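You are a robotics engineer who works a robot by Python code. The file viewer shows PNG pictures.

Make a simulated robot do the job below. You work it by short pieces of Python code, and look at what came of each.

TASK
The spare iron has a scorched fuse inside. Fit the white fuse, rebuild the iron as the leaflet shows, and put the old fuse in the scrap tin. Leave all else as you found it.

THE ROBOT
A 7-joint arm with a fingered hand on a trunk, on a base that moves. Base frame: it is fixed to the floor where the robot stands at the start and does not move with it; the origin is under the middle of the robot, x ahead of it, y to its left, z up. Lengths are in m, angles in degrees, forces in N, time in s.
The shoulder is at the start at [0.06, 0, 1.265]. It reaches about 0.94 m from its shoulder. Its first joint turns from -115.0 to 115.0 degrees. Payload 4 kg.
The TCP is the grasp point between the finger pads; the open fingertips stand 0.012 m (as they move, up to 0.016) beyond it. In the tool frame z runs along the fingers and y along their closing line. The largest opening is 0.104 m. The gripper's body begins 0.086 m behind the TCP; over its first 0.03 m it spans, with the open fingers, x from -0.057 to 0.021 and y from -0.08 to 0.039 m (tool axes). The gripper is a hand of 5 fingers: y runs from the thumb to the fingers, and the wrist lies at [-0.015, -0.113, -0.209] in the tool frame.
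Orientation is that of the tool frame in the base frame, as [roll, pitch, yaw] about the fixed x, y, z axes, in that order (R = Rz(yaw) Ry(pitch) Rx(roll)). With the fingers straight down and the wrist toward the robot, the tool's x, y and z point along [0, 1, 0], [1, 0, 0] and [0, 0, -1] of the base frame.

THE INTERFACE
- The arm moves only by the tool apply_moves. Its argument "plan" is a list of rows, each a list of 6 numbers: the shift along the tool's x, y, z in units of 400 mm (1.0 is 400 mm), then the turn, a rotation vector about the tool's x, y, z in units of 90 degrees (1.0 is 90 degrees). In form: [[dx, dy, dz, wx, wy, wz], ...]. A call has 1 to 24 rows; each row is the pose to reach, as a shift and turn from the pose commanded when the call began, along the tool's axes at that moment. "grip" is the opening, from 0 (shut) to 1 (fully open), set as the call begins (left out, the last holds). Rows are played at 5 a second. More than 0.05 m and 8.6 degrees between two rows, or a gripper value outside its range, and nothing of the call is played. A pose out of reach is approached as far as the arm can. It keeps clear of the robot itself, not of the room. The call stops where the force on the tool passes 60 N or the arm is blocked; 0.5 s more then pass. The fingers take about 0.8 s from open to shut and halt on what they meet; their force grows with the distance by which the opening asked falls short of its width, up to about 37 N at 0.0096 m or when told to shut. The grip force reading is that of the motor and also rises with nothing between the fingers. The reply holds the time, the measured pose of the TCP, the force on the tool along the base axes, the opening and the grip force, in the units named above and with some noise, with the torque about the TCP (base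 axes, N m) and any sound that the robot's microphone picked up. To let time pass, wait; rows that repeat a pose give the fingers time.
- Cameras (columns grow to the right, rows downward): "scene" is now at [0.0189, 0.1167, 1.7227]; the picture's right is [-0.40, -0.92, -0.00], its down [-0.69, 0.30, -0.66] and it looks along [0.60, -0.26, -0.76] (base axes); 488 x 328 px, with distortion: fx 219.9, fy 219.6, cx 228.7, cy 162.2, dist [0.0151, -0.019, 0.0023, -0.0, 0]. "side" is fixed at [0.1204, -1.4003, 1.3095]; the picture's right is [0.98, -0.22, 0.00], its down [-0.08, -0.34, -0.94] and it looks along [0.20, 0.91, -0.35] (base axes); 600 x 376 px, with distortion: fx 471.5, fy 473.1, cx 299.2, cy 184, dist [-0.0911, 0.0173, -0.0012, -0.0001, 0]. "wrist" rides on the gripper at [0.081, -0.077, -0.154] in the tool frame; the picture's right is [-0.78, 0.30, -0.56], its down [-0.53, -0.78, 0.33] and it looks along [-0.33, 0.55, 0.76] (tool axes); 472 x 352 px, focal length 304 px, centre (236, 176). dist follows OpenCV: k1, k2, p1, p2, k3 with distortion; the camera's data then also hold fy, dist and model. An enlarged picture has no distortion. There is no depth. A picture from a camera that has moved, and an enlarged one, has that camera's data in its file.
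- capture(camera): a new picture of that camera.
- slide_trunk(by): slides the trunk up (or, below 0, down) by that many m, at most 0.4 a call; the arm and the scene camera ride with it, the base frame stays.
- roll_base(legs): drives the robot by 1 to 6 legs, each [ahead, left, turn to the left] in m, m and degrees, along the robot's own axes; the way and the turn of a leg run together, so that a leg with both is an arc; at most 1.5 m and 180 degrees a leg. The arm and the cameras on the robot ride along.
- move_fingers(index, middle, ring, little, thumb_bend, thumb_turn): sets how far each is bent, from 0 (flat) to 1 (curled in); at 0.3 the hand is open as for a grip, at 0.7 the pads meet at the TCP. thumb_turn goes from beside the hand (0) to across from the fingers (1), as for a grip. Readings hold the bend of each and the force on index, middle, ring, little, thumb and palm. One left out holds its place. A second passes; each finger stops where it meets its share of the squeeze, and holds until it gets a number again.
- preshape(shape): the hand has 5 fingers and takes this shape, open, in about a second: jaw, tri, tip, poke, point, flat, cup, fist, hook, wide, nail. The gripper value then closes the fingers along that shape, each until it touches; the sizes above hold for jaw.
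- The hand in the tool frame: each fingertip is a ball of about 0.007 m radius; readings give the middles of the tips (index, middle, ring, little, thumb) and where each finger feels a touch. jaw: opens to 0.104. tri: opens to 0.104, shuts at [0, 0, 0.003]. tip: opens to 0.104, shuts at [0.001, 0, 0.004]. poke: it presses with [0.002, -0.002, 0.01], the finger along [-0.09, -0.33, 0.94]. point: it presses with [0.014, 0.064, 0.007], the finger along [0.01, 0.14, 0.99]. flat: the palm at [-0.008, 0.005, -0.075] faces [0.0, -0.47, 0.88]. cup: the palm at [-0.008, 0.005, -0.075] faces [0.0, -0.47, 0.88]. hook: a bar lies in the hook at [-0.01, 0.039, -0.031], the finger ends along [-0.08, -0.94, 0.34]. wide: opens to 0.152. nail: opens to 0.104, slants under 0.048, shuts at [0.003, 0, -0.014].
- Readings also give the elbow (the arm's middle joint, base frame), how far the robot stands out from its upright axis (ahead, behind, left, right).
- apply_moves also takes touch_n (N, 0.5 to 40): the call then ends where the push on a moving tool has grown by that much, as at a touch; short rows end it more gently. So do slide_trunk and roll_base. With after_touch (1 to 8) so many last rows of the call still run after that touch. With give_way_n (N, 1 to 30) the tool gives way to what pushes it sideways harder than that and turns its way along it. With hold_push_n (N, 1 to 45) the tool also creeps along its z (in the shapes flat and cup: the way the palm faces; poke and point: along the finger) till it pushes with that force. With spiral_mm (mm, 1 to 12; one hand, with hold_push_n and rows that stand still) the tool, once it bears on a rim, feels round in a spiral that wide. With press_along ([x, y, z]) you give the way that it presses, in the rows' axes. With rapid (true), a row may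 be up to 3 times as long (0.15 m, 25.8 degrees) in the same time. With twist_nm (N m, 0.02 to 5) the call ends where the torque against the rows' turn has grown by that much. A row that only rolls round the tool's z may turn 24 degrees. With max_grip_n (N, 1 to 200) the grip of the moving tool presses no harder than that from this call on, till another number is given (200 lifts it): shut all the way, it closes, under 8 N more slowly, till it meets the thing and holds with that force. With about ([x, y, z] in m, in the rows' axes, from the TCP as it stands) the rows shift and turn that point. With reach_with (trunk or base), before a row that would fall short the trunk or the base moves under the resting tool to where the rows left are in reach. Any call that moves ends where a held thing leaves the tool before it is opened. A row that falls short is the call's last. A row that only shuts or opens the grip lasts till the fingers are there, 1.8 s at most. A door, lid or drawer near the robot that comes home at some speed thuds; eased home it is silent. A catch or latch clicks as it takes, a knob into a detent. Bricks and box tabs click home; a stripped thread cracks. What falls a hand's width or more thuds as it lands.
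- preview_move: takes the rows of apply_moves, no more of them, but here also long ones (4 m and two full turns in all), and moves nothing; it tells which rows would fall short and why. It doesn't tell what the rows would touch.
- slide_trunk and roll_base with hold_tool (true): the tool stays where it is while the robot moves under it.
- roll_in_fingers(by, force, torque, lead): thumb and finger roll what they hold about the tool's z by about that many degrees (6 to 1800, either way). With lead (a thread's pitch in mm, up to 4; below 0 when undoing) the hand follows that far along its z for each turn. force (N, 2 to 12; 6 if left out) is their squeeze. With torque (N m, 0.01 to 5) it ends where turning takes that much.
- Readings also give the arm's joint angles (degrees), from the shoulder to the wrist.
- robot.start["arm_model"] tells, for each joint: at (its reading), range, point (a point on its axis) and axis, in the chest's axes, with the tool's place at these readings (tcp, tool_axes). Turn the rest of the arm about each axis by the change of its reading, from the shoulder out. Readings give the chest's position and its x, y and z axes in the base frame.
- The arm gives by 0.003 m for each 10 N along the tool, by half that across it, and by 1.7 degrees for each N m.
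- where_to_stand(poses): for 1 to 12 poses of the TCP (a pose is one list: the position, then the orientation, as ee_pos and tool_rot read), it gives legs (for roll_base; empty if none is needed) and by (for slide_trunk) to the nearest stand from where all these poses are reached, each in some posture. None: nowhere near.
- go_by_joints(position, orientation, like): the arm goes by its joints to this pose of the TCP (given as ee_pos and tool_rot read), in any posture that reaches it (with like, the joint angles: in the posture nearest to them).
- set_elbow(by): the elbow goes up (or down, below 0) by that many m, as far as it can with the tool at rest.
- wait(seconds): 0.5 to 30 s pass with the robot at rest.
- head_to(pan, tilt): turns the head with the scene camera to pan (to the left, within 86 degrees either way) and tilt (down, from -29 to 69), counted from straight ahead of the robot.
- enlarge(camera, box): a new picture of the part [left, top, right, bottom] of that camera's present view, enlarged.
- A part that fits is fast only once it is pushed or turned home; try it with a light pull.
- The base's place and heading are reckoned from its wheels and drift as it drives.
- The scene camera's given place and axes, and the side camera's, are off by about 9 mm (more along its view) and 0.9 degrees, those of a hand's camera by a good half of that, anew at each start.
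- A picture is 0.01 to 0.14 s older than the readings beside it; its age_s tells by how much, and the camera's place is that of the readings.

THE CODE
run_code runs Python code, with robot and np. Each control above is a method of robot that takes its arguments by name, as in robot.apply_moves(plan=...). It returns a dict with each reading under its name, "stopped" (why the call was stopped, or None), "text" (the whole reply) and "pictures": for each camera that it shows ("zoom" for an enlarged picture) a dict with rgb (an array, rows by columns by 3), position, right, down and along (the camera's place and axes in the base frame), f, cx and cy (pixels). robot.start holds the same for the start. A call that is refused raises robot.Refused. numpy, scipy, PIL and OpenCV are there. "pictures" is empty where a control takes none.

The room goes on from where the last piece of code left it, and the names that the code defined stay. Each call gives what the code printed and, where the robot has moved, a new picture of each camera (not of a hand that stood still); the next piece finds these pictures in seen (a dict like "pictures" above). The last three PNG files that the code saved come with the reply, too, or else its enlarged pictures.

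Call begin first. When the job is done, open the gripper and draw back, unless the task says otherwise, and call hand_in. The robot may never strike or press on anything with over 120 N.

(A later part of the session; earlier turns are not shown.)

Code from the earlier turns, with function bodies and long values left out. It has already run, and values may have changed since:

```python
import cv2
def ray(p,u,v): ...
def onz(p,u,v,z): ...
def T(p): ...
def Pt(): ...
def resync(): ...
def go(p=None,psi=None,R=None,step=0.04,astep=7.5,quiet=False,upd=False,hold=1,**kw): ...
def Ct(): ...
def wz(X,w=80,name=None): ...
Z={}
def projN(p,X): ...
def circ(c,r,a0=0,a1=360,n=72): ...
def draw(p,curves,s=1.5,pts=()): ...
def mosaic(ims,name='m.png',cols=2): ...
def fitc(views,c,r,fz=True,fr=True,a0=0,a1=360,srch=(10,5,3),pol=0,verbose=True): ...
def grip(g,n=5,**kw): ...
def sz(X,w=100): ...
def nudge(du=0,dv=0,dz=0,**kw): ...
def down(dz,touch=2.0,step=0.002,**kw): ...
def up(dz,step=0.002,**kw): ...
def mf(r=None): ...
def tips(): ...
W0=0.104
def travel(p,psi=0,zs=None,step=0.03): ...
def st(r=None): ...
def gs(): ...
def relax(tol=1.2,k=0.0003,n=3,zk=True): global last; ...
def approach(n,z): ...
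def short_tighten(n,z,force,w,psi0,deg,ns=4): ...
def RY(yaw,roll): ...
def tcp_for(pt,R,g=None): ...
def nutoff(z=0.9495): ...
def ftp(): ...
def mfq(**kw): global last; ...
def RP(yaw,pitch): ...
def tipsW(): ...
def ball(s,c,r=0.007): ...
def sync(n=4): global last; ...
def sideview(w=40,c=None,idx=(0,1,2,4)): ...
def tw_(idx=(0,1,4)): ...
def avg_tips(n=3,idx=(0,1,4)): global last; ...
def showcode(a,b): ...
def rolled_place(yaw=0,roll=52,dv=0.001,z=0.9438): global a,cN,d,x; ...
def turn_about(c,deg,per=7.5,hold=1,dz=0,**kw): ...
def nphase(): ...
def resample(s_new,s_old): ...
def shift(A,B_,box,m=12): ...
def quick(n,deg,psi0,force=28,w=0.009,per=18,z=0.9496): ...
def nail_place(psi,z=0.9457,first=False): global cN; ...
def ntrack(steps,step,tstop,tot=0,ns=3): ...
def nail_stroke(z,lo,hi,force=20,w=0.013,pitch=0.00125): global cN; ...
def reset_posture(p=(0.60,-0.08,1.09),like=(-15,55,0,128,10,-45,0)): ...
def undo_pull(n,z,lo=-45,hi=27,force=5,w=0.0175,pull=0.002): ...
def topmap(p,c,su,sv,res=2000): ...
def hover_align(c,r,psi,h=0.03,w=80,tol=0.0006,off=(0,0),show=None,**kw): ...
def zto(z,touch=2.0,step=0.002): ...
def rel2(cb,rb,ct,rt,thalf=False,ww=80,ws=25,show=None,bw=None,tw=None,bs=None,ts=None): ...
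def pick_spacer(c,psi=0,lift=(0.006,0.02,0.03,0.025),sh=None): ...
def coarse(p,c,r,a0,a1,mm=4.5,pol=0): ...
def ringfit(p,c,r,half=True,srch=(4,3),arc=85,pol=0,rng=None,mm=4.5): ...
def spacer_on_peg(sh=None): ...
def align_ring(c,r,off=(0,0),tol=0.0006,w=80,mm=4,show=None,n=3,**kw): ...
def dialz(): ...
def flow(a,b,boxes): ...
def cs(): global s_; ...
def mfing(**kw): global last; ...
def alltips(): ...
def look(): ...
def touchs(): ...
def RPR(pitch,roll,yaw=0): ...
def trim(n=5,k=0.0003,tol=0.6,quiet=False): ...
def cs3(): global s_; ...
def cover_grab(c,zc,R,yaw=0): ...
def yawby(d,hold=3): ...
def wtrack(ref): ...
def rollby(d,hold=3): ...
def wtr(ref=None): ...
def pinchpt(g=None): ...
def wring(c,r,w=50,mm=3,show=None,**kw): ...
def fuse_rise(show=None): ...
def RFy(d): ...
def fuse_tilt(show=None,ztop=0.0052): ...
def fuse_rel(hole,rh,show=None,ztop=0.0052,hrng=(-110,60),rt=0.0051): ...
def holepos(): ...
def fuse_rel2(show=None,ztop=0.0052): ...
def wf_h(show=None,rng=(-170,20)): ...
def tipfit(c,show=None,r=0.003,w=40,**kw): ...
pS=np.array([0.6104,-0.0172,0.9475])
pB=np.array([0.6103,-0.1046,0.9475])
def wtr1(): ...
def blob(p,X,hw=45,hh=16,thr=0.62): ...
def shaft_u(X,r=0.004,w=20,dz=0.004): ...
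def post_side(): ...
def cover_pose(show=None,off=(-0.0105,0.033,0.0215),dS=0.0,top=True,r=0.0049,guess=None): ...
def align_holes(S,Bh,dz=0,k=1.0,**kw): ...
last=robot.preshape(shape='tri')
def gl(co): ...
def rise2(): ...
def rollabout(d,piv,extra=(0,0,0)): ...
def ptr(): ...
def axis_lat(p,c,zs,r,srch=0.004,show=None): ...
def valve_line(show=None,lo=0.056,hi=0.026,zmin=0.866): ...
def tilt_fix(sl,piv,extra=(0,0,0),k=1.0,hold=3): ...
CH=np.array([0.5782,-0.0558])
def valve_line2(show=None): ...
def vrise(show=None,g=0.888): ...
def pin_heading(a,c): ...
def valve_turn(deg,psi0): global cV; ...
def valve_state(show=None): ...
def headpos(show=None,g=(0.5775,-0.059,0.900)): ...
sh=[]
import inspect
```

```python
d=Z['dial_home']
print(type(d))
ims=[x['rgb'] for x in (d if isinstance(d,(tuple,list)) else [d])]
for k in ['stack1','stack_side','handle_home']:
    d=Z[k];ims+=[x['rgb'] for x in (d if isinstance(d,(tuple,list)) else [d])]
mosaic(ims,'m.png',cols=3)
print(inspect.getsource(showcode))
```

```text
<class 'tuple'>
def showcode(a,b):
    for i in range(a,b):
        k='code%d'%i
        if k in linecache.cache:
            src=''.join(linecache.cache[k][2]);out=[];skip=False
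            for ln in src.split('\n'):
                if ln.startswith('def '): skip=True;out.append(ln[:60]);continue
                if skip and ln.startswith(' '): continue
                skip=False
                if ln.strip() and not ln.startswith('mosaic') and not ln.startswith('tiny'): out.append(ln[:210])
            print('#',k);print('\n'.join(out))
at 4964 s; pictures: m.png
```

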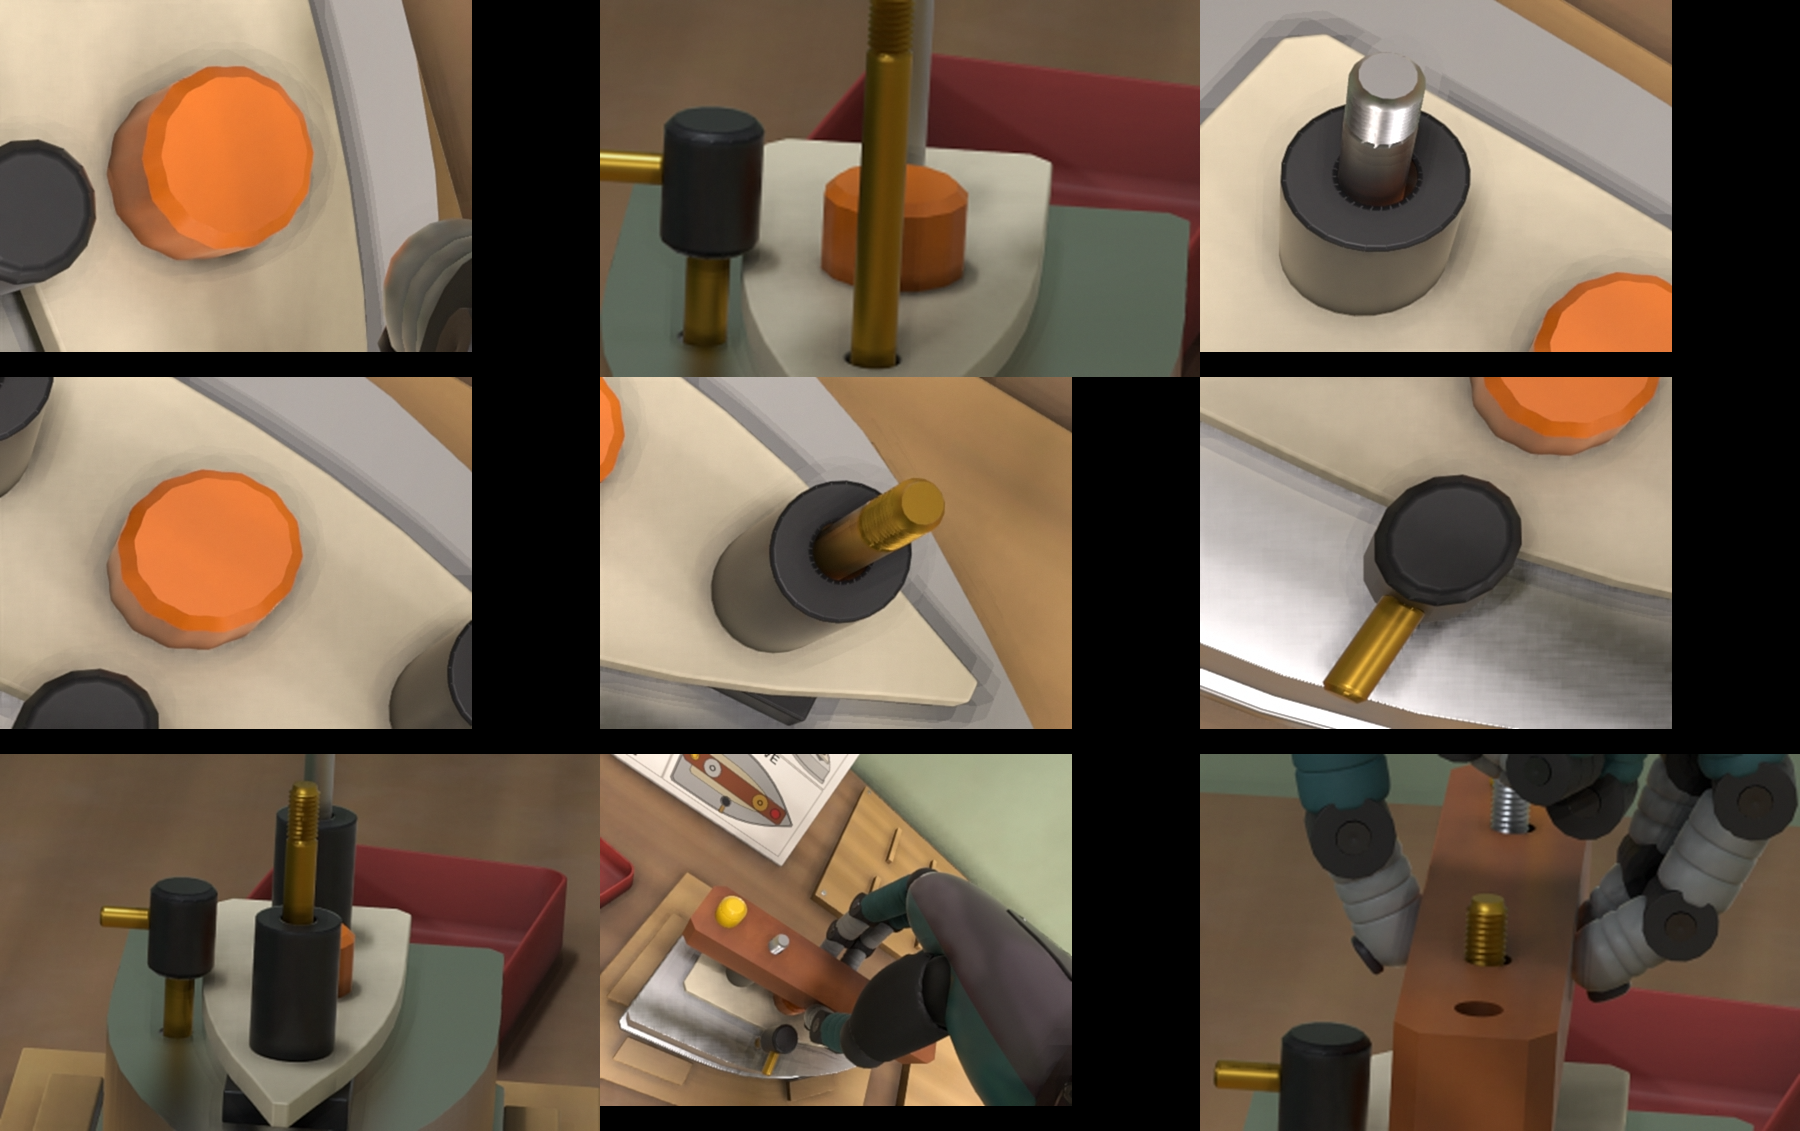

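```python
import linecache
idx=[int(k[4:]) for k in linecache.cache if k.startswith('code') and k[4:].isdigit() and "dial_home" in ''.join(linecache.cache[k][2])]
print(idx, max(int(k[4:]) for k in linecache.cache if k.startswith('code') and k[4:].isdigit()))
showcode(idx[0]-1,idx[0]+9)
```

```text
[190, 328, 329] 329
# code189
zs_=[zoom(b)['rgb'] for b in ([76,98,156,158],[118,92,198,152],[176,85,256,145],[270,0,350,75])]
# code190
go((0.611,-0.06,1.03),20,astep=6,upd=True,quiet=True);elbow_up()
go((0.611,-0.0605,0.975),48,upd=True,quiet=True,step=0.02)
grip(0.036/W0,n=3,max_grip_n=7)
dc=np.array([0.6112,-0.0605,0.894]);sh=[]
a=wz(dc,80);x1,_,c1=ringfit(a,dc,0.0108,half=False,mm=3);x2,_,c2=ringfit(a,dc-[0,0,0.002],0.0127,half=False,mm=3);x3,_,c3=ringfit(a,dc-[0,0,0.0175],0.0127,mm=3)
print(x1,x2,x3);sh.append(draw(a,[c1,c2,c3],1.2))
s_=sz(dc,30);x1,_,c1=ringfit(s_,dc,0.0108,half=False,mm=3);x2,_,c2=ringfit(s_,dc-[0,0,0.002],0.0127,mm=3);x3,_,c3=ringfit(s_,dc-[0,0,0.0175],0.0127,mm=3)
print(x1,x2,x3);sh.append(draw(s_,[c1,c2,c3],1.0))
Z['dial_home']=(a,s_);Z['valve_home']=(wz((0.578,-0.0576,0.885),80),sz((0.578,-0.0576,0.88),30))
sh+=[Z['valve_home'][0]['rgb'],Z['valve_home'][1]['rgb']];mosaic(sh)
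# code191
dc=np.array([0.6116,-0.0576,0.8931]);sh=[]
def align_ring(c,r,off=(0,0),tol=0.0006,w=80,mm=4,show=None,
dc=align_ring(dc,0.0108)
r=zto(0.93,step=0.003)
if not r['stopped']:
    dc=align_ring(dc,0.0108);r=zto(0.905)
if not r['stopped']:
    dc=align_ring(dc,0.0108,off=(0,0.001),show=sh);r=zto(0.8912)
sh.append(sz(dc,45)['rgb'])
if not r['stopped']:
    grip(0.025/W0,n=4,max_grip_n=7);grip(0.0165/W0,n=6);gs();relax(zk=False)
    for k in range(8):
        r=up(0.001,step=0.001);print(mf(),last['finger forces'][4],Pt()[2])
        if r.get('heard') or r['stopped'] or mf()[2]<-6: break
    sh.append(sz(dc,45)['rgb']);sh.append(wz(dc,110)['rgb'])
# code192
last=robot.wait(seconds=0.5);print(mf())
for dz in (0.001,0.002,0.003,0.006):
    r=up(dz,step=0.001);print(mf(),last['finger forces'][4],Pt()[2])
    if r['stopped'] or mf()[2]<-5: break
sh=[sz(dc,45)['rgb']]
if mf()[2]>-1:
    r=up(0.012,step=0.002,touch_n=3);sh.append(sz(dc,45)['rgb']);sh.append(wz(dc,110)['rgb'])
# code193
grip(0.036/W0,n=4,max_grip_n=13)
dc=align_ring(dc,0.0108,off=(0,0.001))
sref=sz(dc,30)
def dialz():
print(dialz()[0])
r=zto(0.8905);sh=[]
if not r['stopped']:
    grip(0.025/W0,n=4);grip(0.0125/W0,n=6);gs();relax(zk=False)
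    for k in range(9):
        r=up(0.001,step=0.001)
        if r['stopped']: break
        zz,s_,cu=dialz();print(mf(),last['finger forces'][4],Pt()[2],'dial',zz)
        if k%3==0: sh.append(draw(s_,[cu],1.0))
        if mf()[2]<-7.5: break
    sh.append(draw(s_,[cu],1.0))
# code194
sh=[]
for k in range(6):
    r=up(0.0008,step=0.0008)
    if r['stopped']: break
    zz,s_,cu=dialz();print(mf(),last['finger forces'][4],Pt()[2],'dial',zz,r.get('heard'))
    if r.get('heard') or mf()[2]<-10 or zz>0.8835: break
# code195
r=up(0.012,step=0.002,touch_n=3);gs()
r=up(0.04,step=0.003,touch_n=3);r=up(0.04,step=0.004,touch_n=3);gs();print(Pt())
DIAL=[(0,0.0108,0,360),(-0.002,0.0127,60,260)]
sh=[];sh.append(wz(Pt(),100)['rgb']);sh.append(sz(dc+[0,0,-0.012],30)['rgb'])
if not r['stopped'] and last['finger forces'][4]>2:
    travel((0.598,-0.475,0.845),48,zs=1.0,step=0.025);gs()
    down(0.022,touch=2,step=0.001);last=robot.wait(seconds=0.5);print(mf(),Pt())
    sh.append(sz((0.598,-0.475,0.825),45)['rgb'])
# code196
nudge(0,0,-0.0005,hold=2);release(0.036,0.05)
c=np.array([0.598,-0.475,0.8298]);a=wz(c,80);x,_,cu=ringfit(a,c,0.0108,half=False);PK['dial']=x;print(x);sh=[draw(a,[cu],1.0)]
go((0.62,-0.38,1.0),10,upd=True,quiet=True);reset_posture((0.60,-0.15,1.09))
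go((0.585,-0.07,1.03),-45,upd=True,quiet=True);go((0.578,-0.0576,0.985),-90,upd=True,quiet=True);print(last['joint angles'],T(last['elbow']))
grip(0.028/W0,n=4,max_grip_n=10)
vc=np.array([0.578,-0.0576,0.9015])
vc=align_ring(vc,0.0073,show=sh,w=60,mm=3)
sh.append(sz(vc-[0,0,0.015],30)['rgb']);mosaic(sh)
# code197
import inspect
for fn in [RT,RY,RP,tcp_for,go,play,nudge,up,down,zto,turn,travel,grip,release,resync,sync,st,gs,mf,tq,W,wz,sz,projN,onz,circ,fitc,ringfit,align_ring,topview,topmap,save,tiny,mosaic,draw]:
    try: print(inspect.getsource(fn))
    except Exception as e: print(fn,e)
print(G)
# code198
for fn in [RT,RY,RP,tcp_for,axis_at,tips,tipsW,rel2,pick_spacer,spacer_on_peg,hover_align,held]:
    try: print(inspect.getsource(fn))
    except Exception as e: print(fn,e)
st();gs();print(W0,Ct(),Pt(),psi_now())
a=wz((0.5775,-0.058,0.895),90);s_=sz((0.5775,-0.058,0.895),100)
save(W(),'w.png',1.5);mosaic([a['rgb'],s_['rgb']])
at 4964 s; pictures: none, as the robot has not moved
```

```python
go((0.58,-0.07,1.04),-45,upd=True,quiet=True)
reset_posture((0.60,-0.15,1.09))
go((0.60,-0.33,1.03),25,upd=True,quiet=True)
go((0.601,-0.4751,0.96),48,upd=True,quiet=True)
print(last['joint angles'],T(last['elbow']))
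grip(0.036/W0,n=3,max_grip_n=7)
go((0.601,-0.4751,0.88),48,upd=True,quiet=True,step=0.02)
sh=[]
dc=align_ring(np.array([0.601,-0.4751,0.8298]),0.0108,show=sh)
sh.append(sz(dc,60)['rgb']);mosaic(sh);st()
```

```text
t 4969.1  | P [ 0.5991 -0.1504  1.0894] rv [ 0.   0.1 -0.2] F [ 0.1 -0.7  0. ] w 0.0307 ff [0.0, 0.0, 0.0, 0.0, 0.1, 0.0] []
[-12.0, 47.0, -1.1, 142.1, 8.4, -45.8, 3.6] [ 0.5373 -0.1519  1.6477]
[36.3, 78.3, -24.6, 88.4, -97.8, -62.2, 16.6] [ 0.563  -0.4072  1.4762]
align res mm [-0.06  0.74] target [ 0.6008 -0.4748  0.8298]
t 4977.0  | P [ 0.6003 -0.4751  0.8793] rv [ 0.2  0.1 48. ] F [-0.9  0.5 -0.5] w 0.0361 ff [0.0, 0.0, 0.1, 0.0, 0.0, 0.0] []
at 4977 s; pictures: scene, wrist, side, m.png
```

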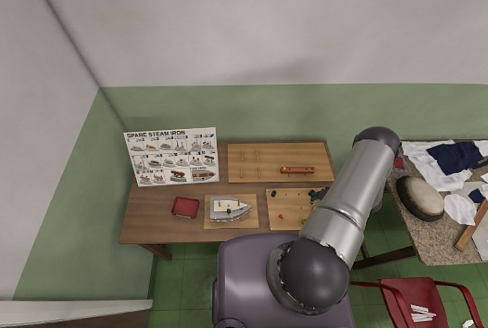

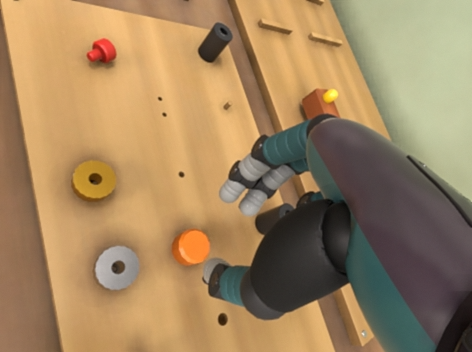

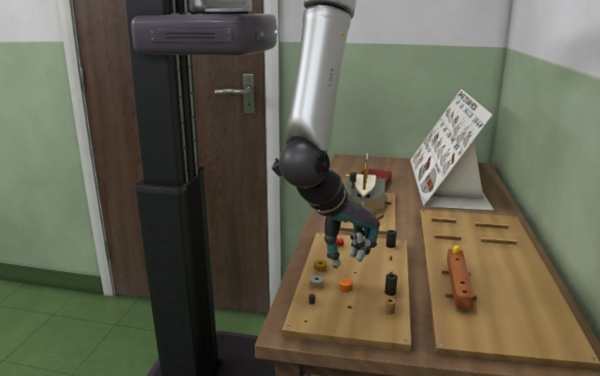

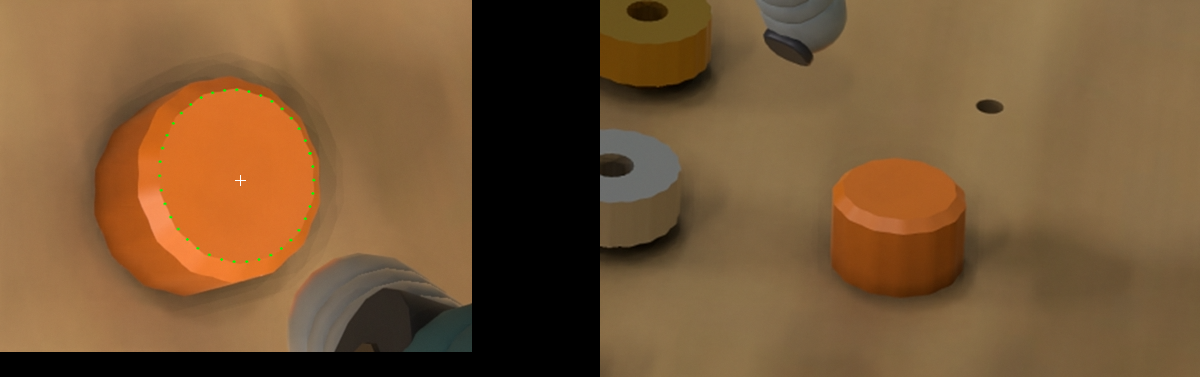

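```python
sh=[]
r=zto(0.845,step=0.003)
dc=align_ring(dc,0.0108,off=(0,0.001),show=sh)
r=zto(0.8277)
if not r['stopped']:
    grip(0.025/W0,n=4,max_grip_n=9);grip(0.015/W0,n=6);gs();relax(zk=False)
    zg=Pt()[2];print('grip z',zg)
    sh.append(sz(dc,45)['rgb'])
    r=up(0.006,step=0.001,touch_n=3);gs()
    r=up(0.03,step=0.003,touch_n=3);gs()
    sh.append(sz(Pt(),45)['rgb']);sh.append(wz(Pt(),100)['rgb'])
mosaic(sh);st()
```

```text
t 4980.0  | P [ 0.6    -0.4752  0.8463] rv [ 0.2  0.1 48. ] F [-0.6 -0.3  0.6] w 0.0362 ff [0.0, 0.1, 0.0, 0.0, 0.0, 0.0] []
align res mm [0.31 0.07] target [ 0.601  -0.475   0.8298]
t 4983.4  | P [ 0.5984 -0.4772  0.8279] rv [ 0.2  0.1 48. ] F [ 0.3  0.7 -0.7] w 0.0362 ff [0.1, 0.1, 0.1, 0.1, 0.0, 0.1] []
w 0.0179 ff [2.9, 4.0, 0.0, 0.0, 6.3, 0.1] F [-0.11  0.03  0.45] [[8.7, 16.3, 3.7], [-8.0, 15.7, 3.0], [-0.7, -17.3, 3.4]]
grip z 0.8283
w 0.0184 ff [2.9, 3.5, 0.1, 0.1, 5.8, 0.0] F [-0.22  0.22 -0.26] [[9.0, 15.7, 4.6], [-8.0, 15.7, 3.0], [1.3, -17.1, 3.5]]
w 0.0178 ff [2.4, 3.4, 0.0, 0.0, 5.5, 0.0] F [-0.11  0.01  0.37] [[9.0, 15.7, 4.6], [-8.2, 15.7, 4.2], [1.3, -17.1, 3.5]]
t 4991.7  | P [ 0.5994 -0.4764  0.865 ] rv [ 0.2  0.1 48. ] F [-0.2  0.2 -0.4] w 0.0178 ff [2.4, 3.4, 0.0, 0.0, 5.5, 0.0] []
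at 4992 s; pictures: scene, wrist, side, m.png
```

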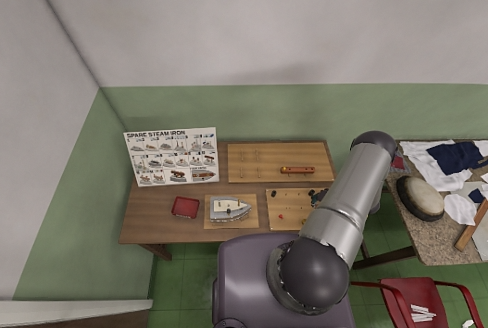

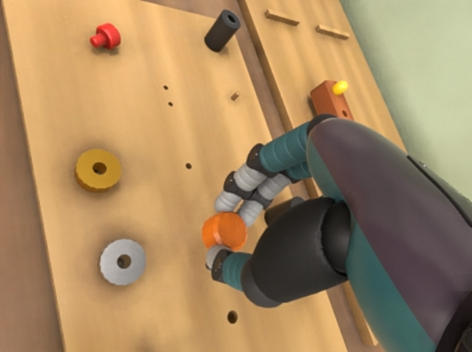

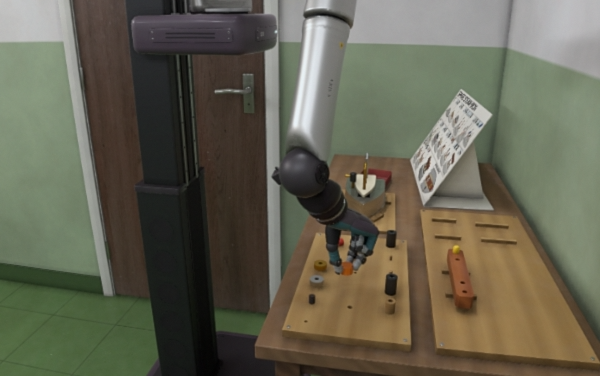

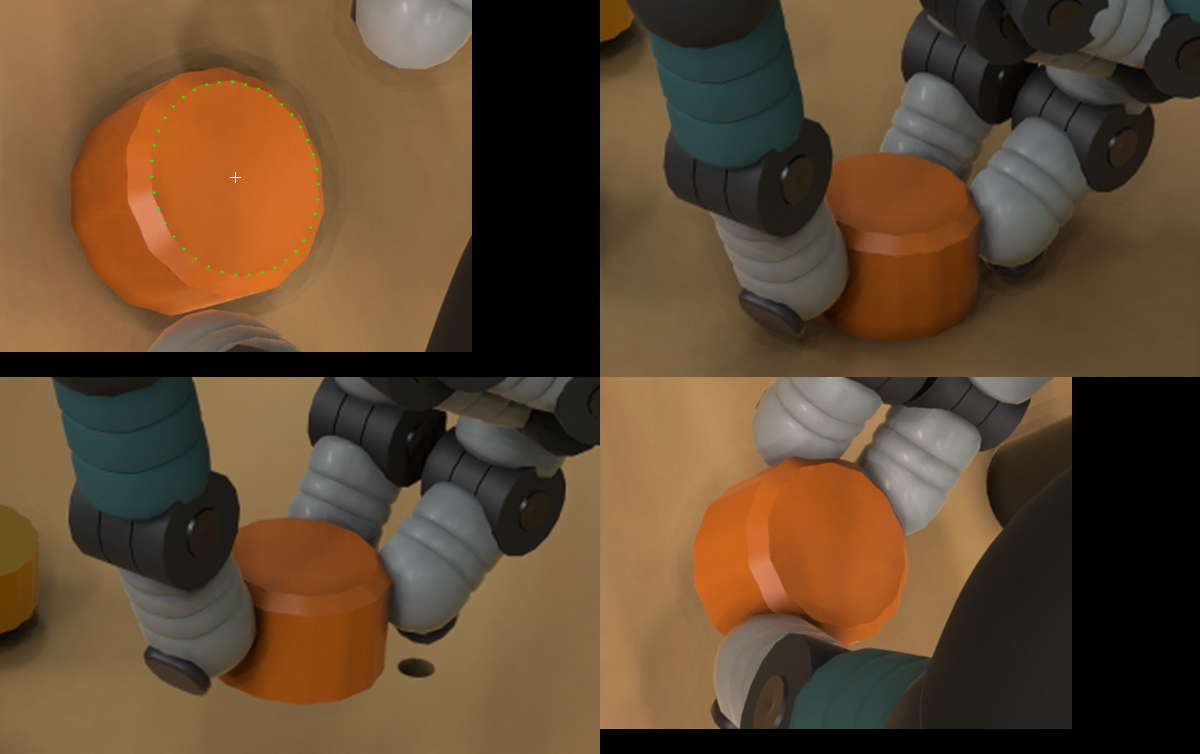

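```python
travel((0.611,-0.0576,0.985),48,zs=1.02,step=0.025);gs();print(last['joint angles'],T(last['elbow']))
sp=np.array([0.611,-0.0576,0.888]);sh=[]
x=tipfit(sp,sh,r=0.0019,w=30);print('spindle',x)
print('pS',tipfit(pS,sh),'pB')
sh.append(sz(sp,30)['rgb']);sh.append(sz(Pt(),45)['rgb'])
mosaic(sh);st()
```

```text
w 0.0179 ff [2.5, 2.8, 0.0, 0.0, 4.9, 0.1] F None [[9.5, 14.5, 4.2], [-8.3, 15.8, 3.9], [1.7, -18.6, 2.8]]
[-9.9, 67.4, 1.2, 122.7, -30.0, -45.1, -10.3] [ 0.6042 -0.148   1.5427]
spindle [ 0.6122 -0.0569  0.888 ]
pS [ 0.6121 -0.016   0.9475] pB
t 5001.3  | P [ 0.6126 -0.057   0.9864] rv [-0.1 -0.3 48. ] F [0.5 0.  0. ] w 0.0179 ff [2.5, 2.8, 0.0, 0.0, 4.9, 0.1] []
at 5001 s; pictures: scene, wrist, side, m.png
```

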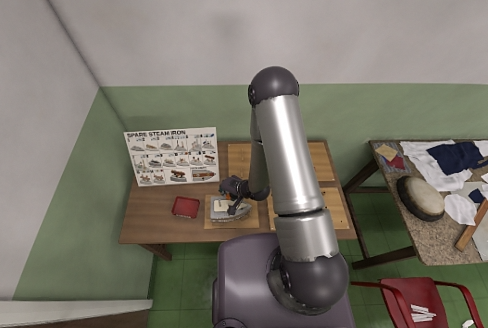

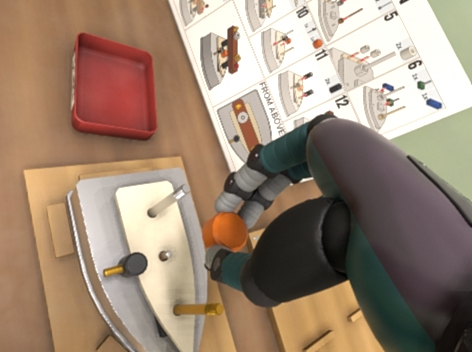

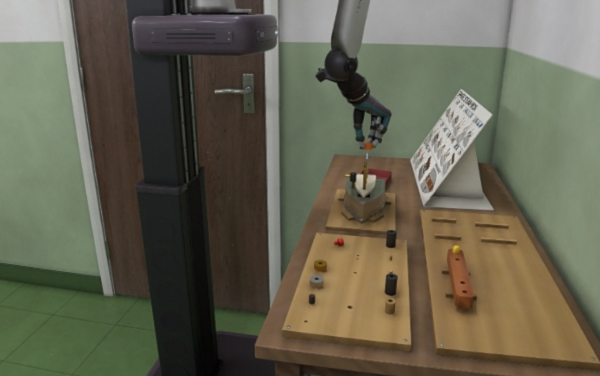

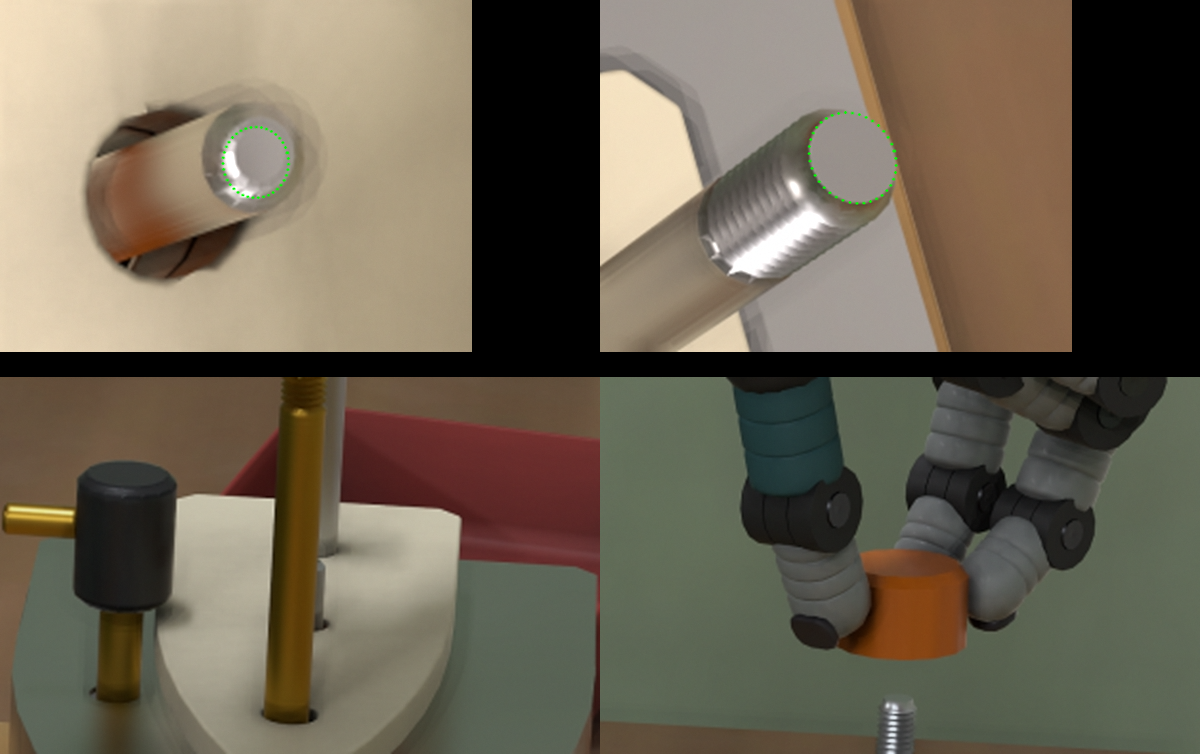

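```python
r=zto(0.955,step=0.003)
if not r['stopped']: r=zto(0.932,step=0.002)
sh=[]
def dial_in_hand(sh=None):
    P=Pt();a=wz(P+[0,0,-0.012],120)
    xt,e,c1=ringfit(a,P+[0,0,0.0015],0.0108,half=False,mm=3)
    xb,e,c2=ringfit(a,P+[0,0,-0.0146],0.0126,rng=(-75,45),mm=3)
    s=sz(P+[0,0,-0.025],45)
    yt,e2,c3=ringfit(s,P+[0,0,0.0015],0.0108,half=False,mm=3)
    yb,e2,c4=ringfit(s,P+[0,0,-0.0146],0.0126,rng=(-60,85),mm=3)
    print('wrist top',xt,'bot',xb,'| side top',yt,'bot',yb)
    if sh is not None: sh+=[draw(a,[c1,c2],1.3),draw(s,[c3,c4],1.3)]
    return a,s,xt,xb,yt,yb
a,s,xt,xb,yt,yb=dial_in_hand(sh)
x=tipfit(sp,sh,r=0.0016,w=30);print('spindle',x)
sh.append(sz(sp,20)['rgb']);mosaic(sh)
```

```text
t 5004.0  | P [ 0.6117 -0.0594  0.956 ] rv [-0.1 -0.1 48.1] F [-0.8 -0.1 -0.6] w 0.0191 ff [2.7, 3.8, 0.1, 0.0, 5.7, 0.0] []
t 5007.0  | P [ 0.6116 -0.0577  0.9318] rv [-0.1 -0.1 48.1] F [0.4 0.1 0.3] w 0.0176 ff [2.5, 3.8, 0.1, 0.1, 5.6, 0.0] []
wrist top [ 0.6112 -0.0572  0.9333] bot [ 0.6113 -0.0574  0.9172] | side top [ 0.6124 -0.0616  0.9333] bot [ 0.6123 -0.0609  0.9172]
spindle [ 0.6089 -0.0588  0.888 ]
at 5007 s; pictures: scene, wrist, side, m.png
```

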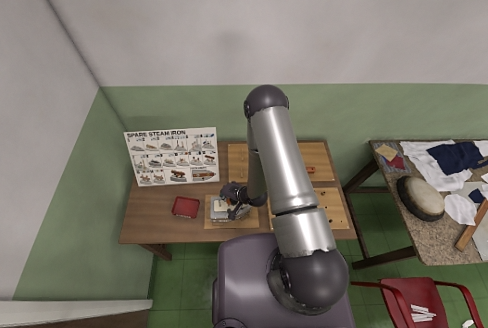

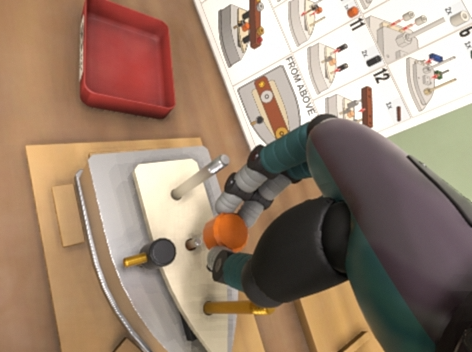

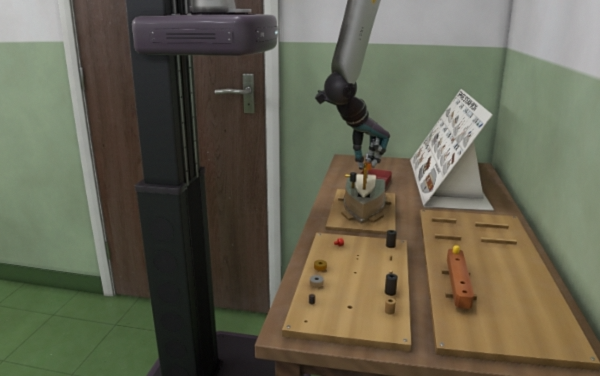

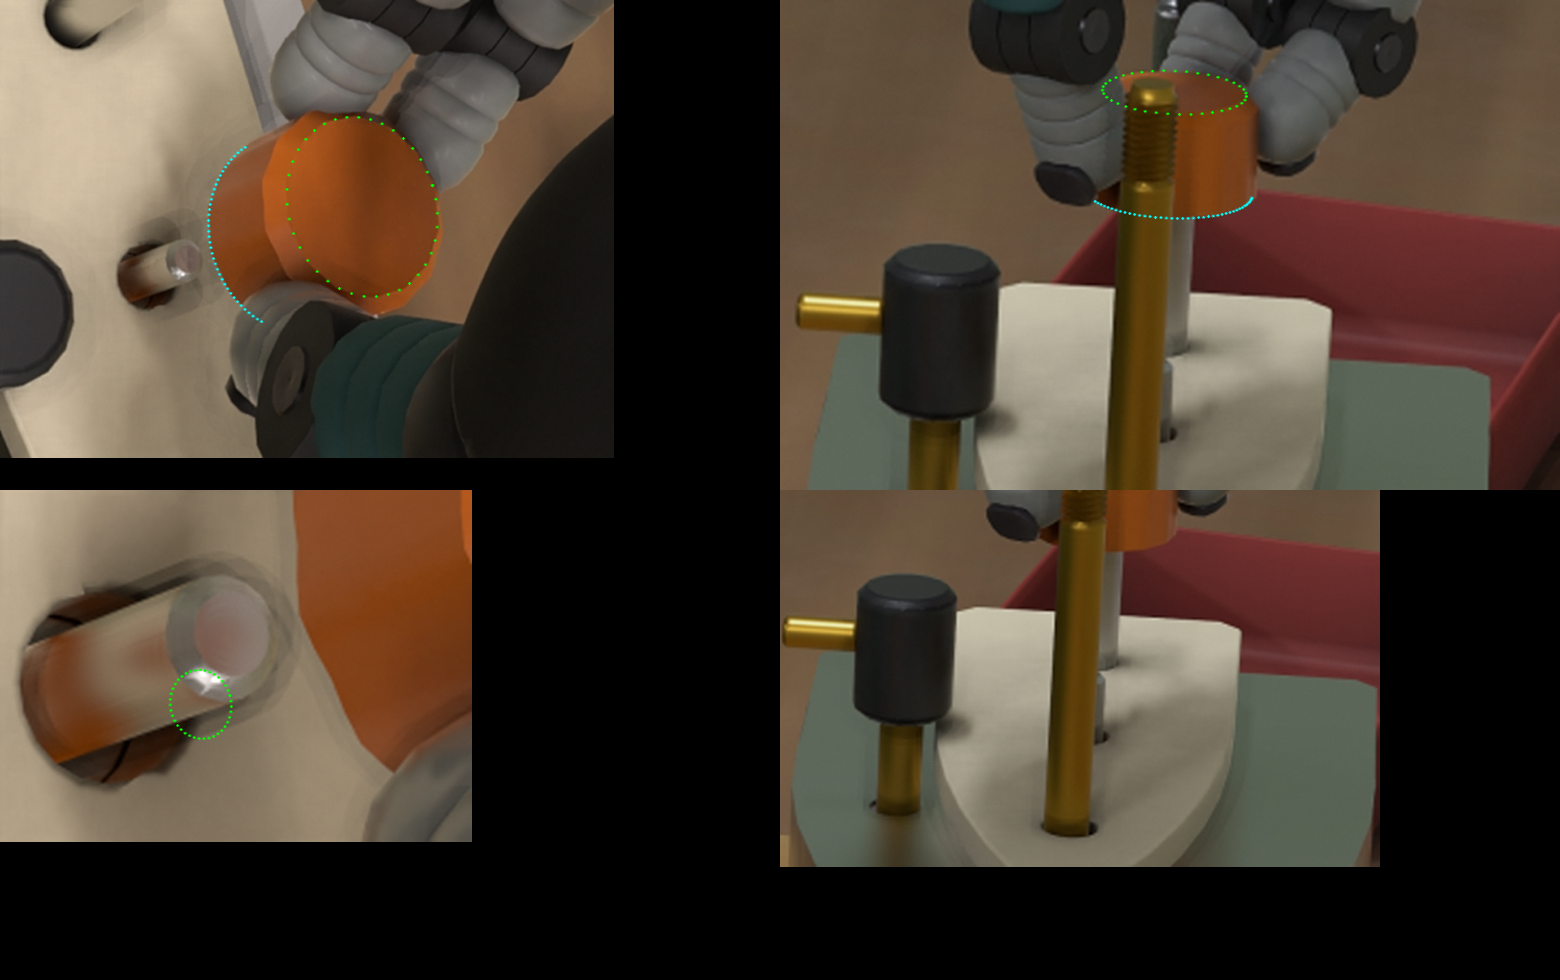

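```python
x0=onz(a,141.5,201.5,0.888);print(x0)
def dial_rel(sh=None,g=(0.6114,-0.0573,0.888)):
    P=Pt();a=wz((np.array(g)+P+[0,0,-0.0146])/2+[0.0,0,0.006],95)
    xt,e,c1=ringfit(a,P+[0,0,0.0015],0.0108,half=False,mm=3)
    xb,e,c2=ringfit(a,P+[0,0,-0.0146],0.0126,rng=(-75,45),mm=3)
    xs=fitc([a],np.array(g)-[0,0,0.001],0.0027,fz=False,fr=False,srch=(4,3),verbose=False)[:3]
    if sh is not None: sh.append(draw(a,[c1,c2,circ(xs,0.0027,n=24),circ(xs+[0,0,0.001],0.0018,n=16)],2.2))
    print('top',xt,'bot',xb,'sp',xs,'d',((xs-xb)[:2]*1000).round(2),((xs-xt)[:2]*1000).round(2))
    return xt,xb,xs
sh=[];xt,xb,xs=dial_rel(sh,x0)
s=sz(np.array([0.611,-0.0576,0.903]),32)
yb,e2,c4=ringfit(s,Pt()+[0,0,-0.0146],0.0126,rng=(-60,85),mm=3)
sh.append(draw(s,[c4,circ([yb[0],-0.0576,0.887],0.0027,n=16),circ([yb[0],-0.0576,0.8765],0.0027,n=16)],2.0));print(yb)
mosaic(sh)
```

```text
[ 0.6107 -0.0563  0.888 ]
top [ 0.6113 -0.0572  0.9333] bot [ 0.6113 -0.0575  0.9172] sp [ 0.6112 -0.0563  0.887 ] d [-0.14  1.19] [-0.07  0.95]
[ 0.6123 -0.0608  0.9172]
at 5007 s; pictures: none, as the robot has not moved
```

```python
mosaic([cv2.resize(i,None,fx=0.75,fy=0.75,interpolation=cv2.INTER_AREA) for i in sh],'m2.png')
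```

```text
at 5007 s; pictures: m2.png
```

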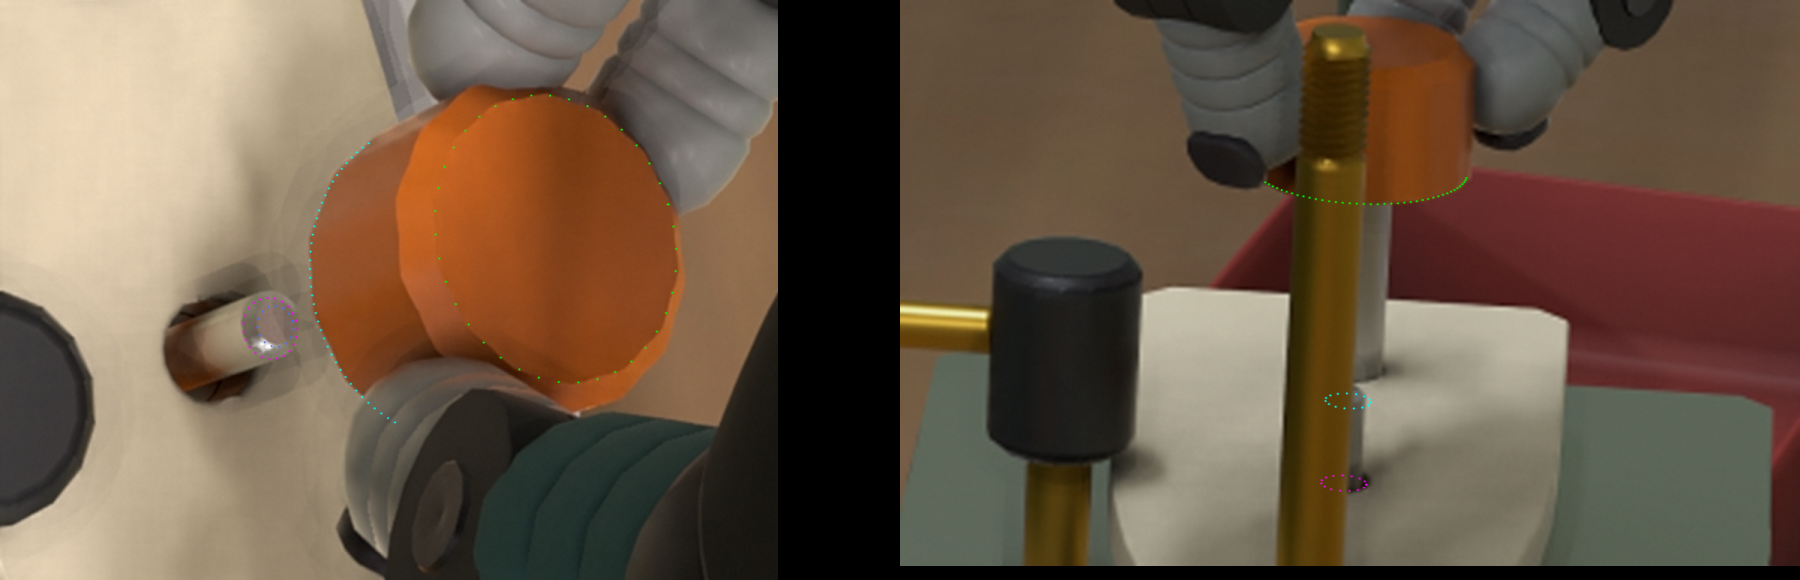

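```python
nudge(-0.0002,0.0011,0,hold=3)
sh=[];xt,xb,xs=dial_rel(sh,xs+[0,0,0.001])
d=(xs-(xb+xt)/2)[:2]
if np.linalg.norm(d)>0.0004: nudge(d[0]*0.8,d[1]*0.8,0,hold=3)
r=zto(0.906,step=0.0015)
if not r['stopped']:
    r=down(0.008,touch=1.5,step=0.0007)
last=robot.wait(seconds=0.5);print(mf(),Pt(),Ct())
sh=[cv2.resize(sh[0],None,fx=0.5,fy=0.5)]
sh.append(sz(np.array([0.611,-0.0576,0.895]),32)['rgb']);sh.append(wz(Pt(),110)['rgb']);mosaic(sh,cols=3)
```

```text
top [ 0.6111 -0.0576  0.9342] bot [ 0.6112 -0.0577  0.9181] sp [ 0.6112 -0.0569  0.887 ] d [0.01 0.82] [0.12 0.7 ]
t 5013.2  | P [ 0.6113 -0.0562  0.9058] rv [-0.1 -0.1 48.1] F [ 0.6 -0.1  0.4] w 0.0199 ff [3.3, 4.8, 0.0, 0.1, 6.9, 0.1] []
t 5015.6 stopped in row 9: the force on the | P [ 0.6123 -0.0579  0.9033] rv [ 0.  -0.1 48.1] F [-1.6  0.1  0.1] w 0.0195 ff [2.8, 4.1, 0.0, 0.0, 7.4, 0.0] []
[-1.   -0.09  0.12] [ 0.6123 -0.0579  0.9033] [ 0.6123 -0.0579  0.9033]
at 5016 s; pictures: scene, wrist, side, m.png
```

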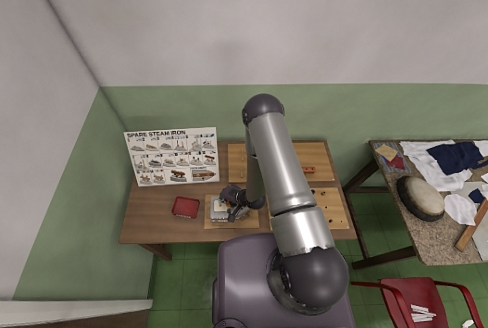

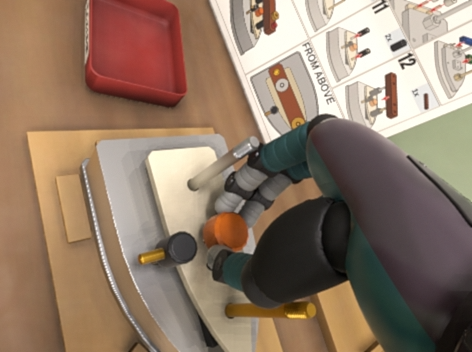

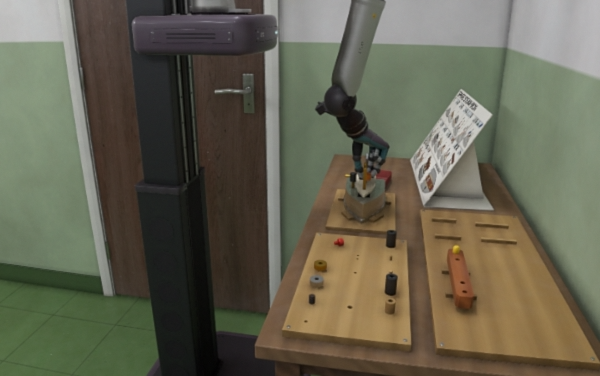

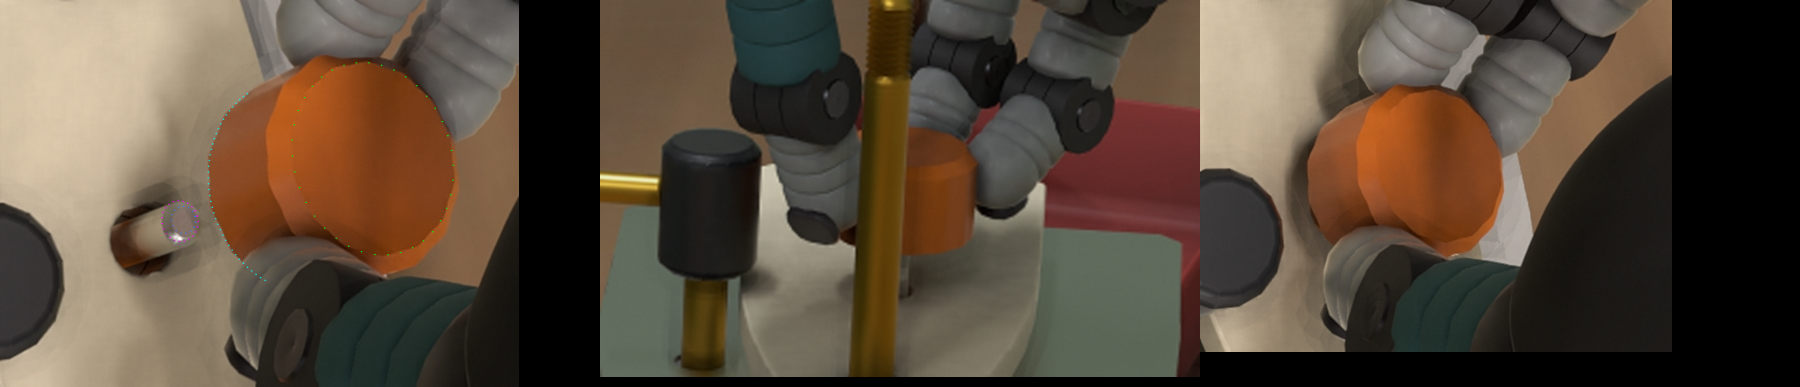

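```python
sync(4)
for k in range(8):
    f=mf()
    nudge(np.clip(f[0]*0.0003,-0.0005,0.0005) if abs(f[0])>0.4 else 0,np.clip(f[1]*0.0003,-0.0005,0.0005) if abs(f[1])>0.4 else 0,-0.0008,hold=3)
    print(mf(),Ct().round(4),last['finger forces'])
    if mf()[2]>3: break
sh=[sz(np.array([0.611,-0.0576,0.895]),32)['rgb'],wz(Pt(),110)['rgb']];mosaic(sh)
```

```text
[-0.56 -0.39  0.87] [ 0.6121 -0.0579  0.9025] [2.8, 4.2, 0.0, 0.0, 7.4, 0.0]
[-0.44 -0.06  1.26] [ 0.612  -0.0579  0.9017] [3.0, 4.4, 0.1, 0.1, 7.5, 0.1]
[-0.41 -1.09  3.49] [ 0.6118 -0.0579  0.9009] [2.6, 4.2, 0.0, 0.0, 7.8, 0.0]
at 5021 s; pictures: scene, wrist, side, m.png
```

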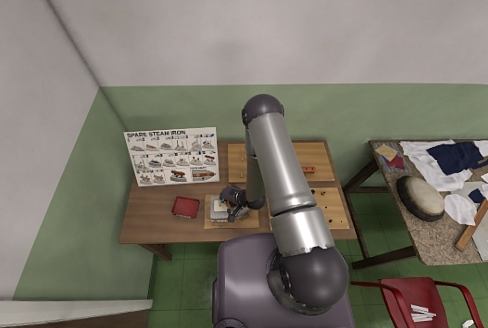

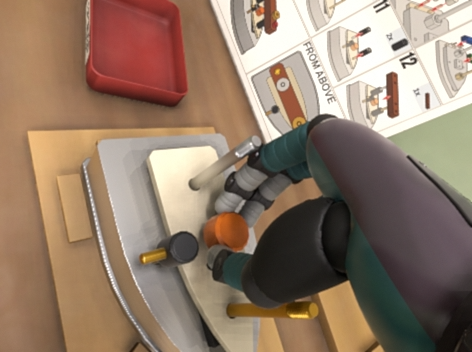

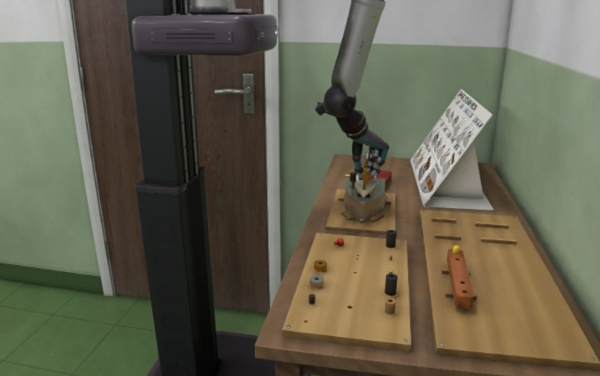

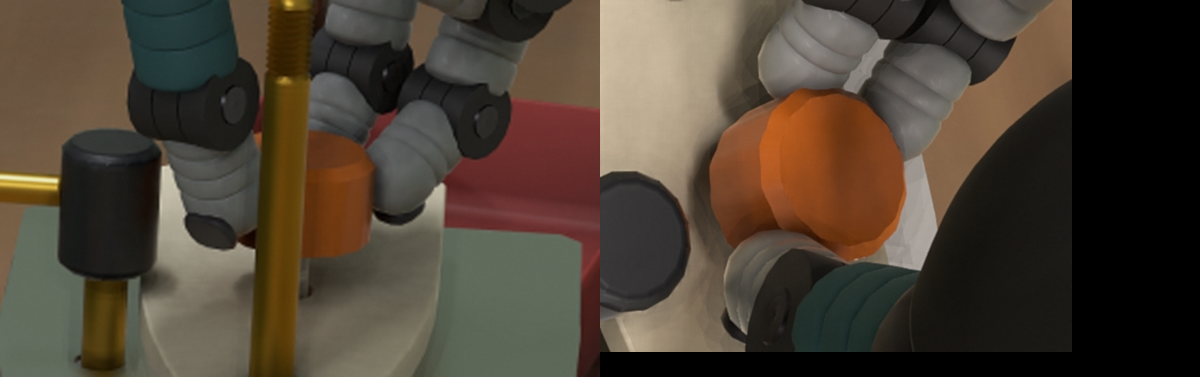

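```python
def dial_side(sh=None):
    s=sz(np.array([0.611,-0.0576,0.893]),30)
    zg_=Pt()[2]-0.0146
    yb,e2,c4=ringfit(s,[0.612,-0.0608,zg_],0.0126,rng=(-10,85),mm=3)
    # same ray, fixed v -> z
    o,d=ray(s,*projN(s,yb));X=o+d*(-0.0608-o[1])/d[1]
    if sh is not None: sh.append(draw(s,[c4],1.0))
    return X
print(dial_side())
for k in range(5):
    f=mf();h=f[:2]/max(np.linalg.norm(f[:2]),0.5)
    nudge(h[0]*0.0004,h[1]*0.0004,0,hold=3);print(mf(),Ct().round(4),last['finger forces'])
    if mf()[2]<1.0: break
sh=[];print(dial_side(sh));sh.append(wz(Pt(),110)['rgb']);mosaic(sh)
```

```text
[ 0.6123 -0.0608  0.8889]
[-0.25 -0.27 -0.18] [ 0.6117 -0.0582  0.9009] [2.7, 4.3, 0.0, 0.0, 7.4, 0.0]
[ 0.6121 -0.0608  0.8867]
at 5022 s; pictures: scene, wrist, side, m.png
```

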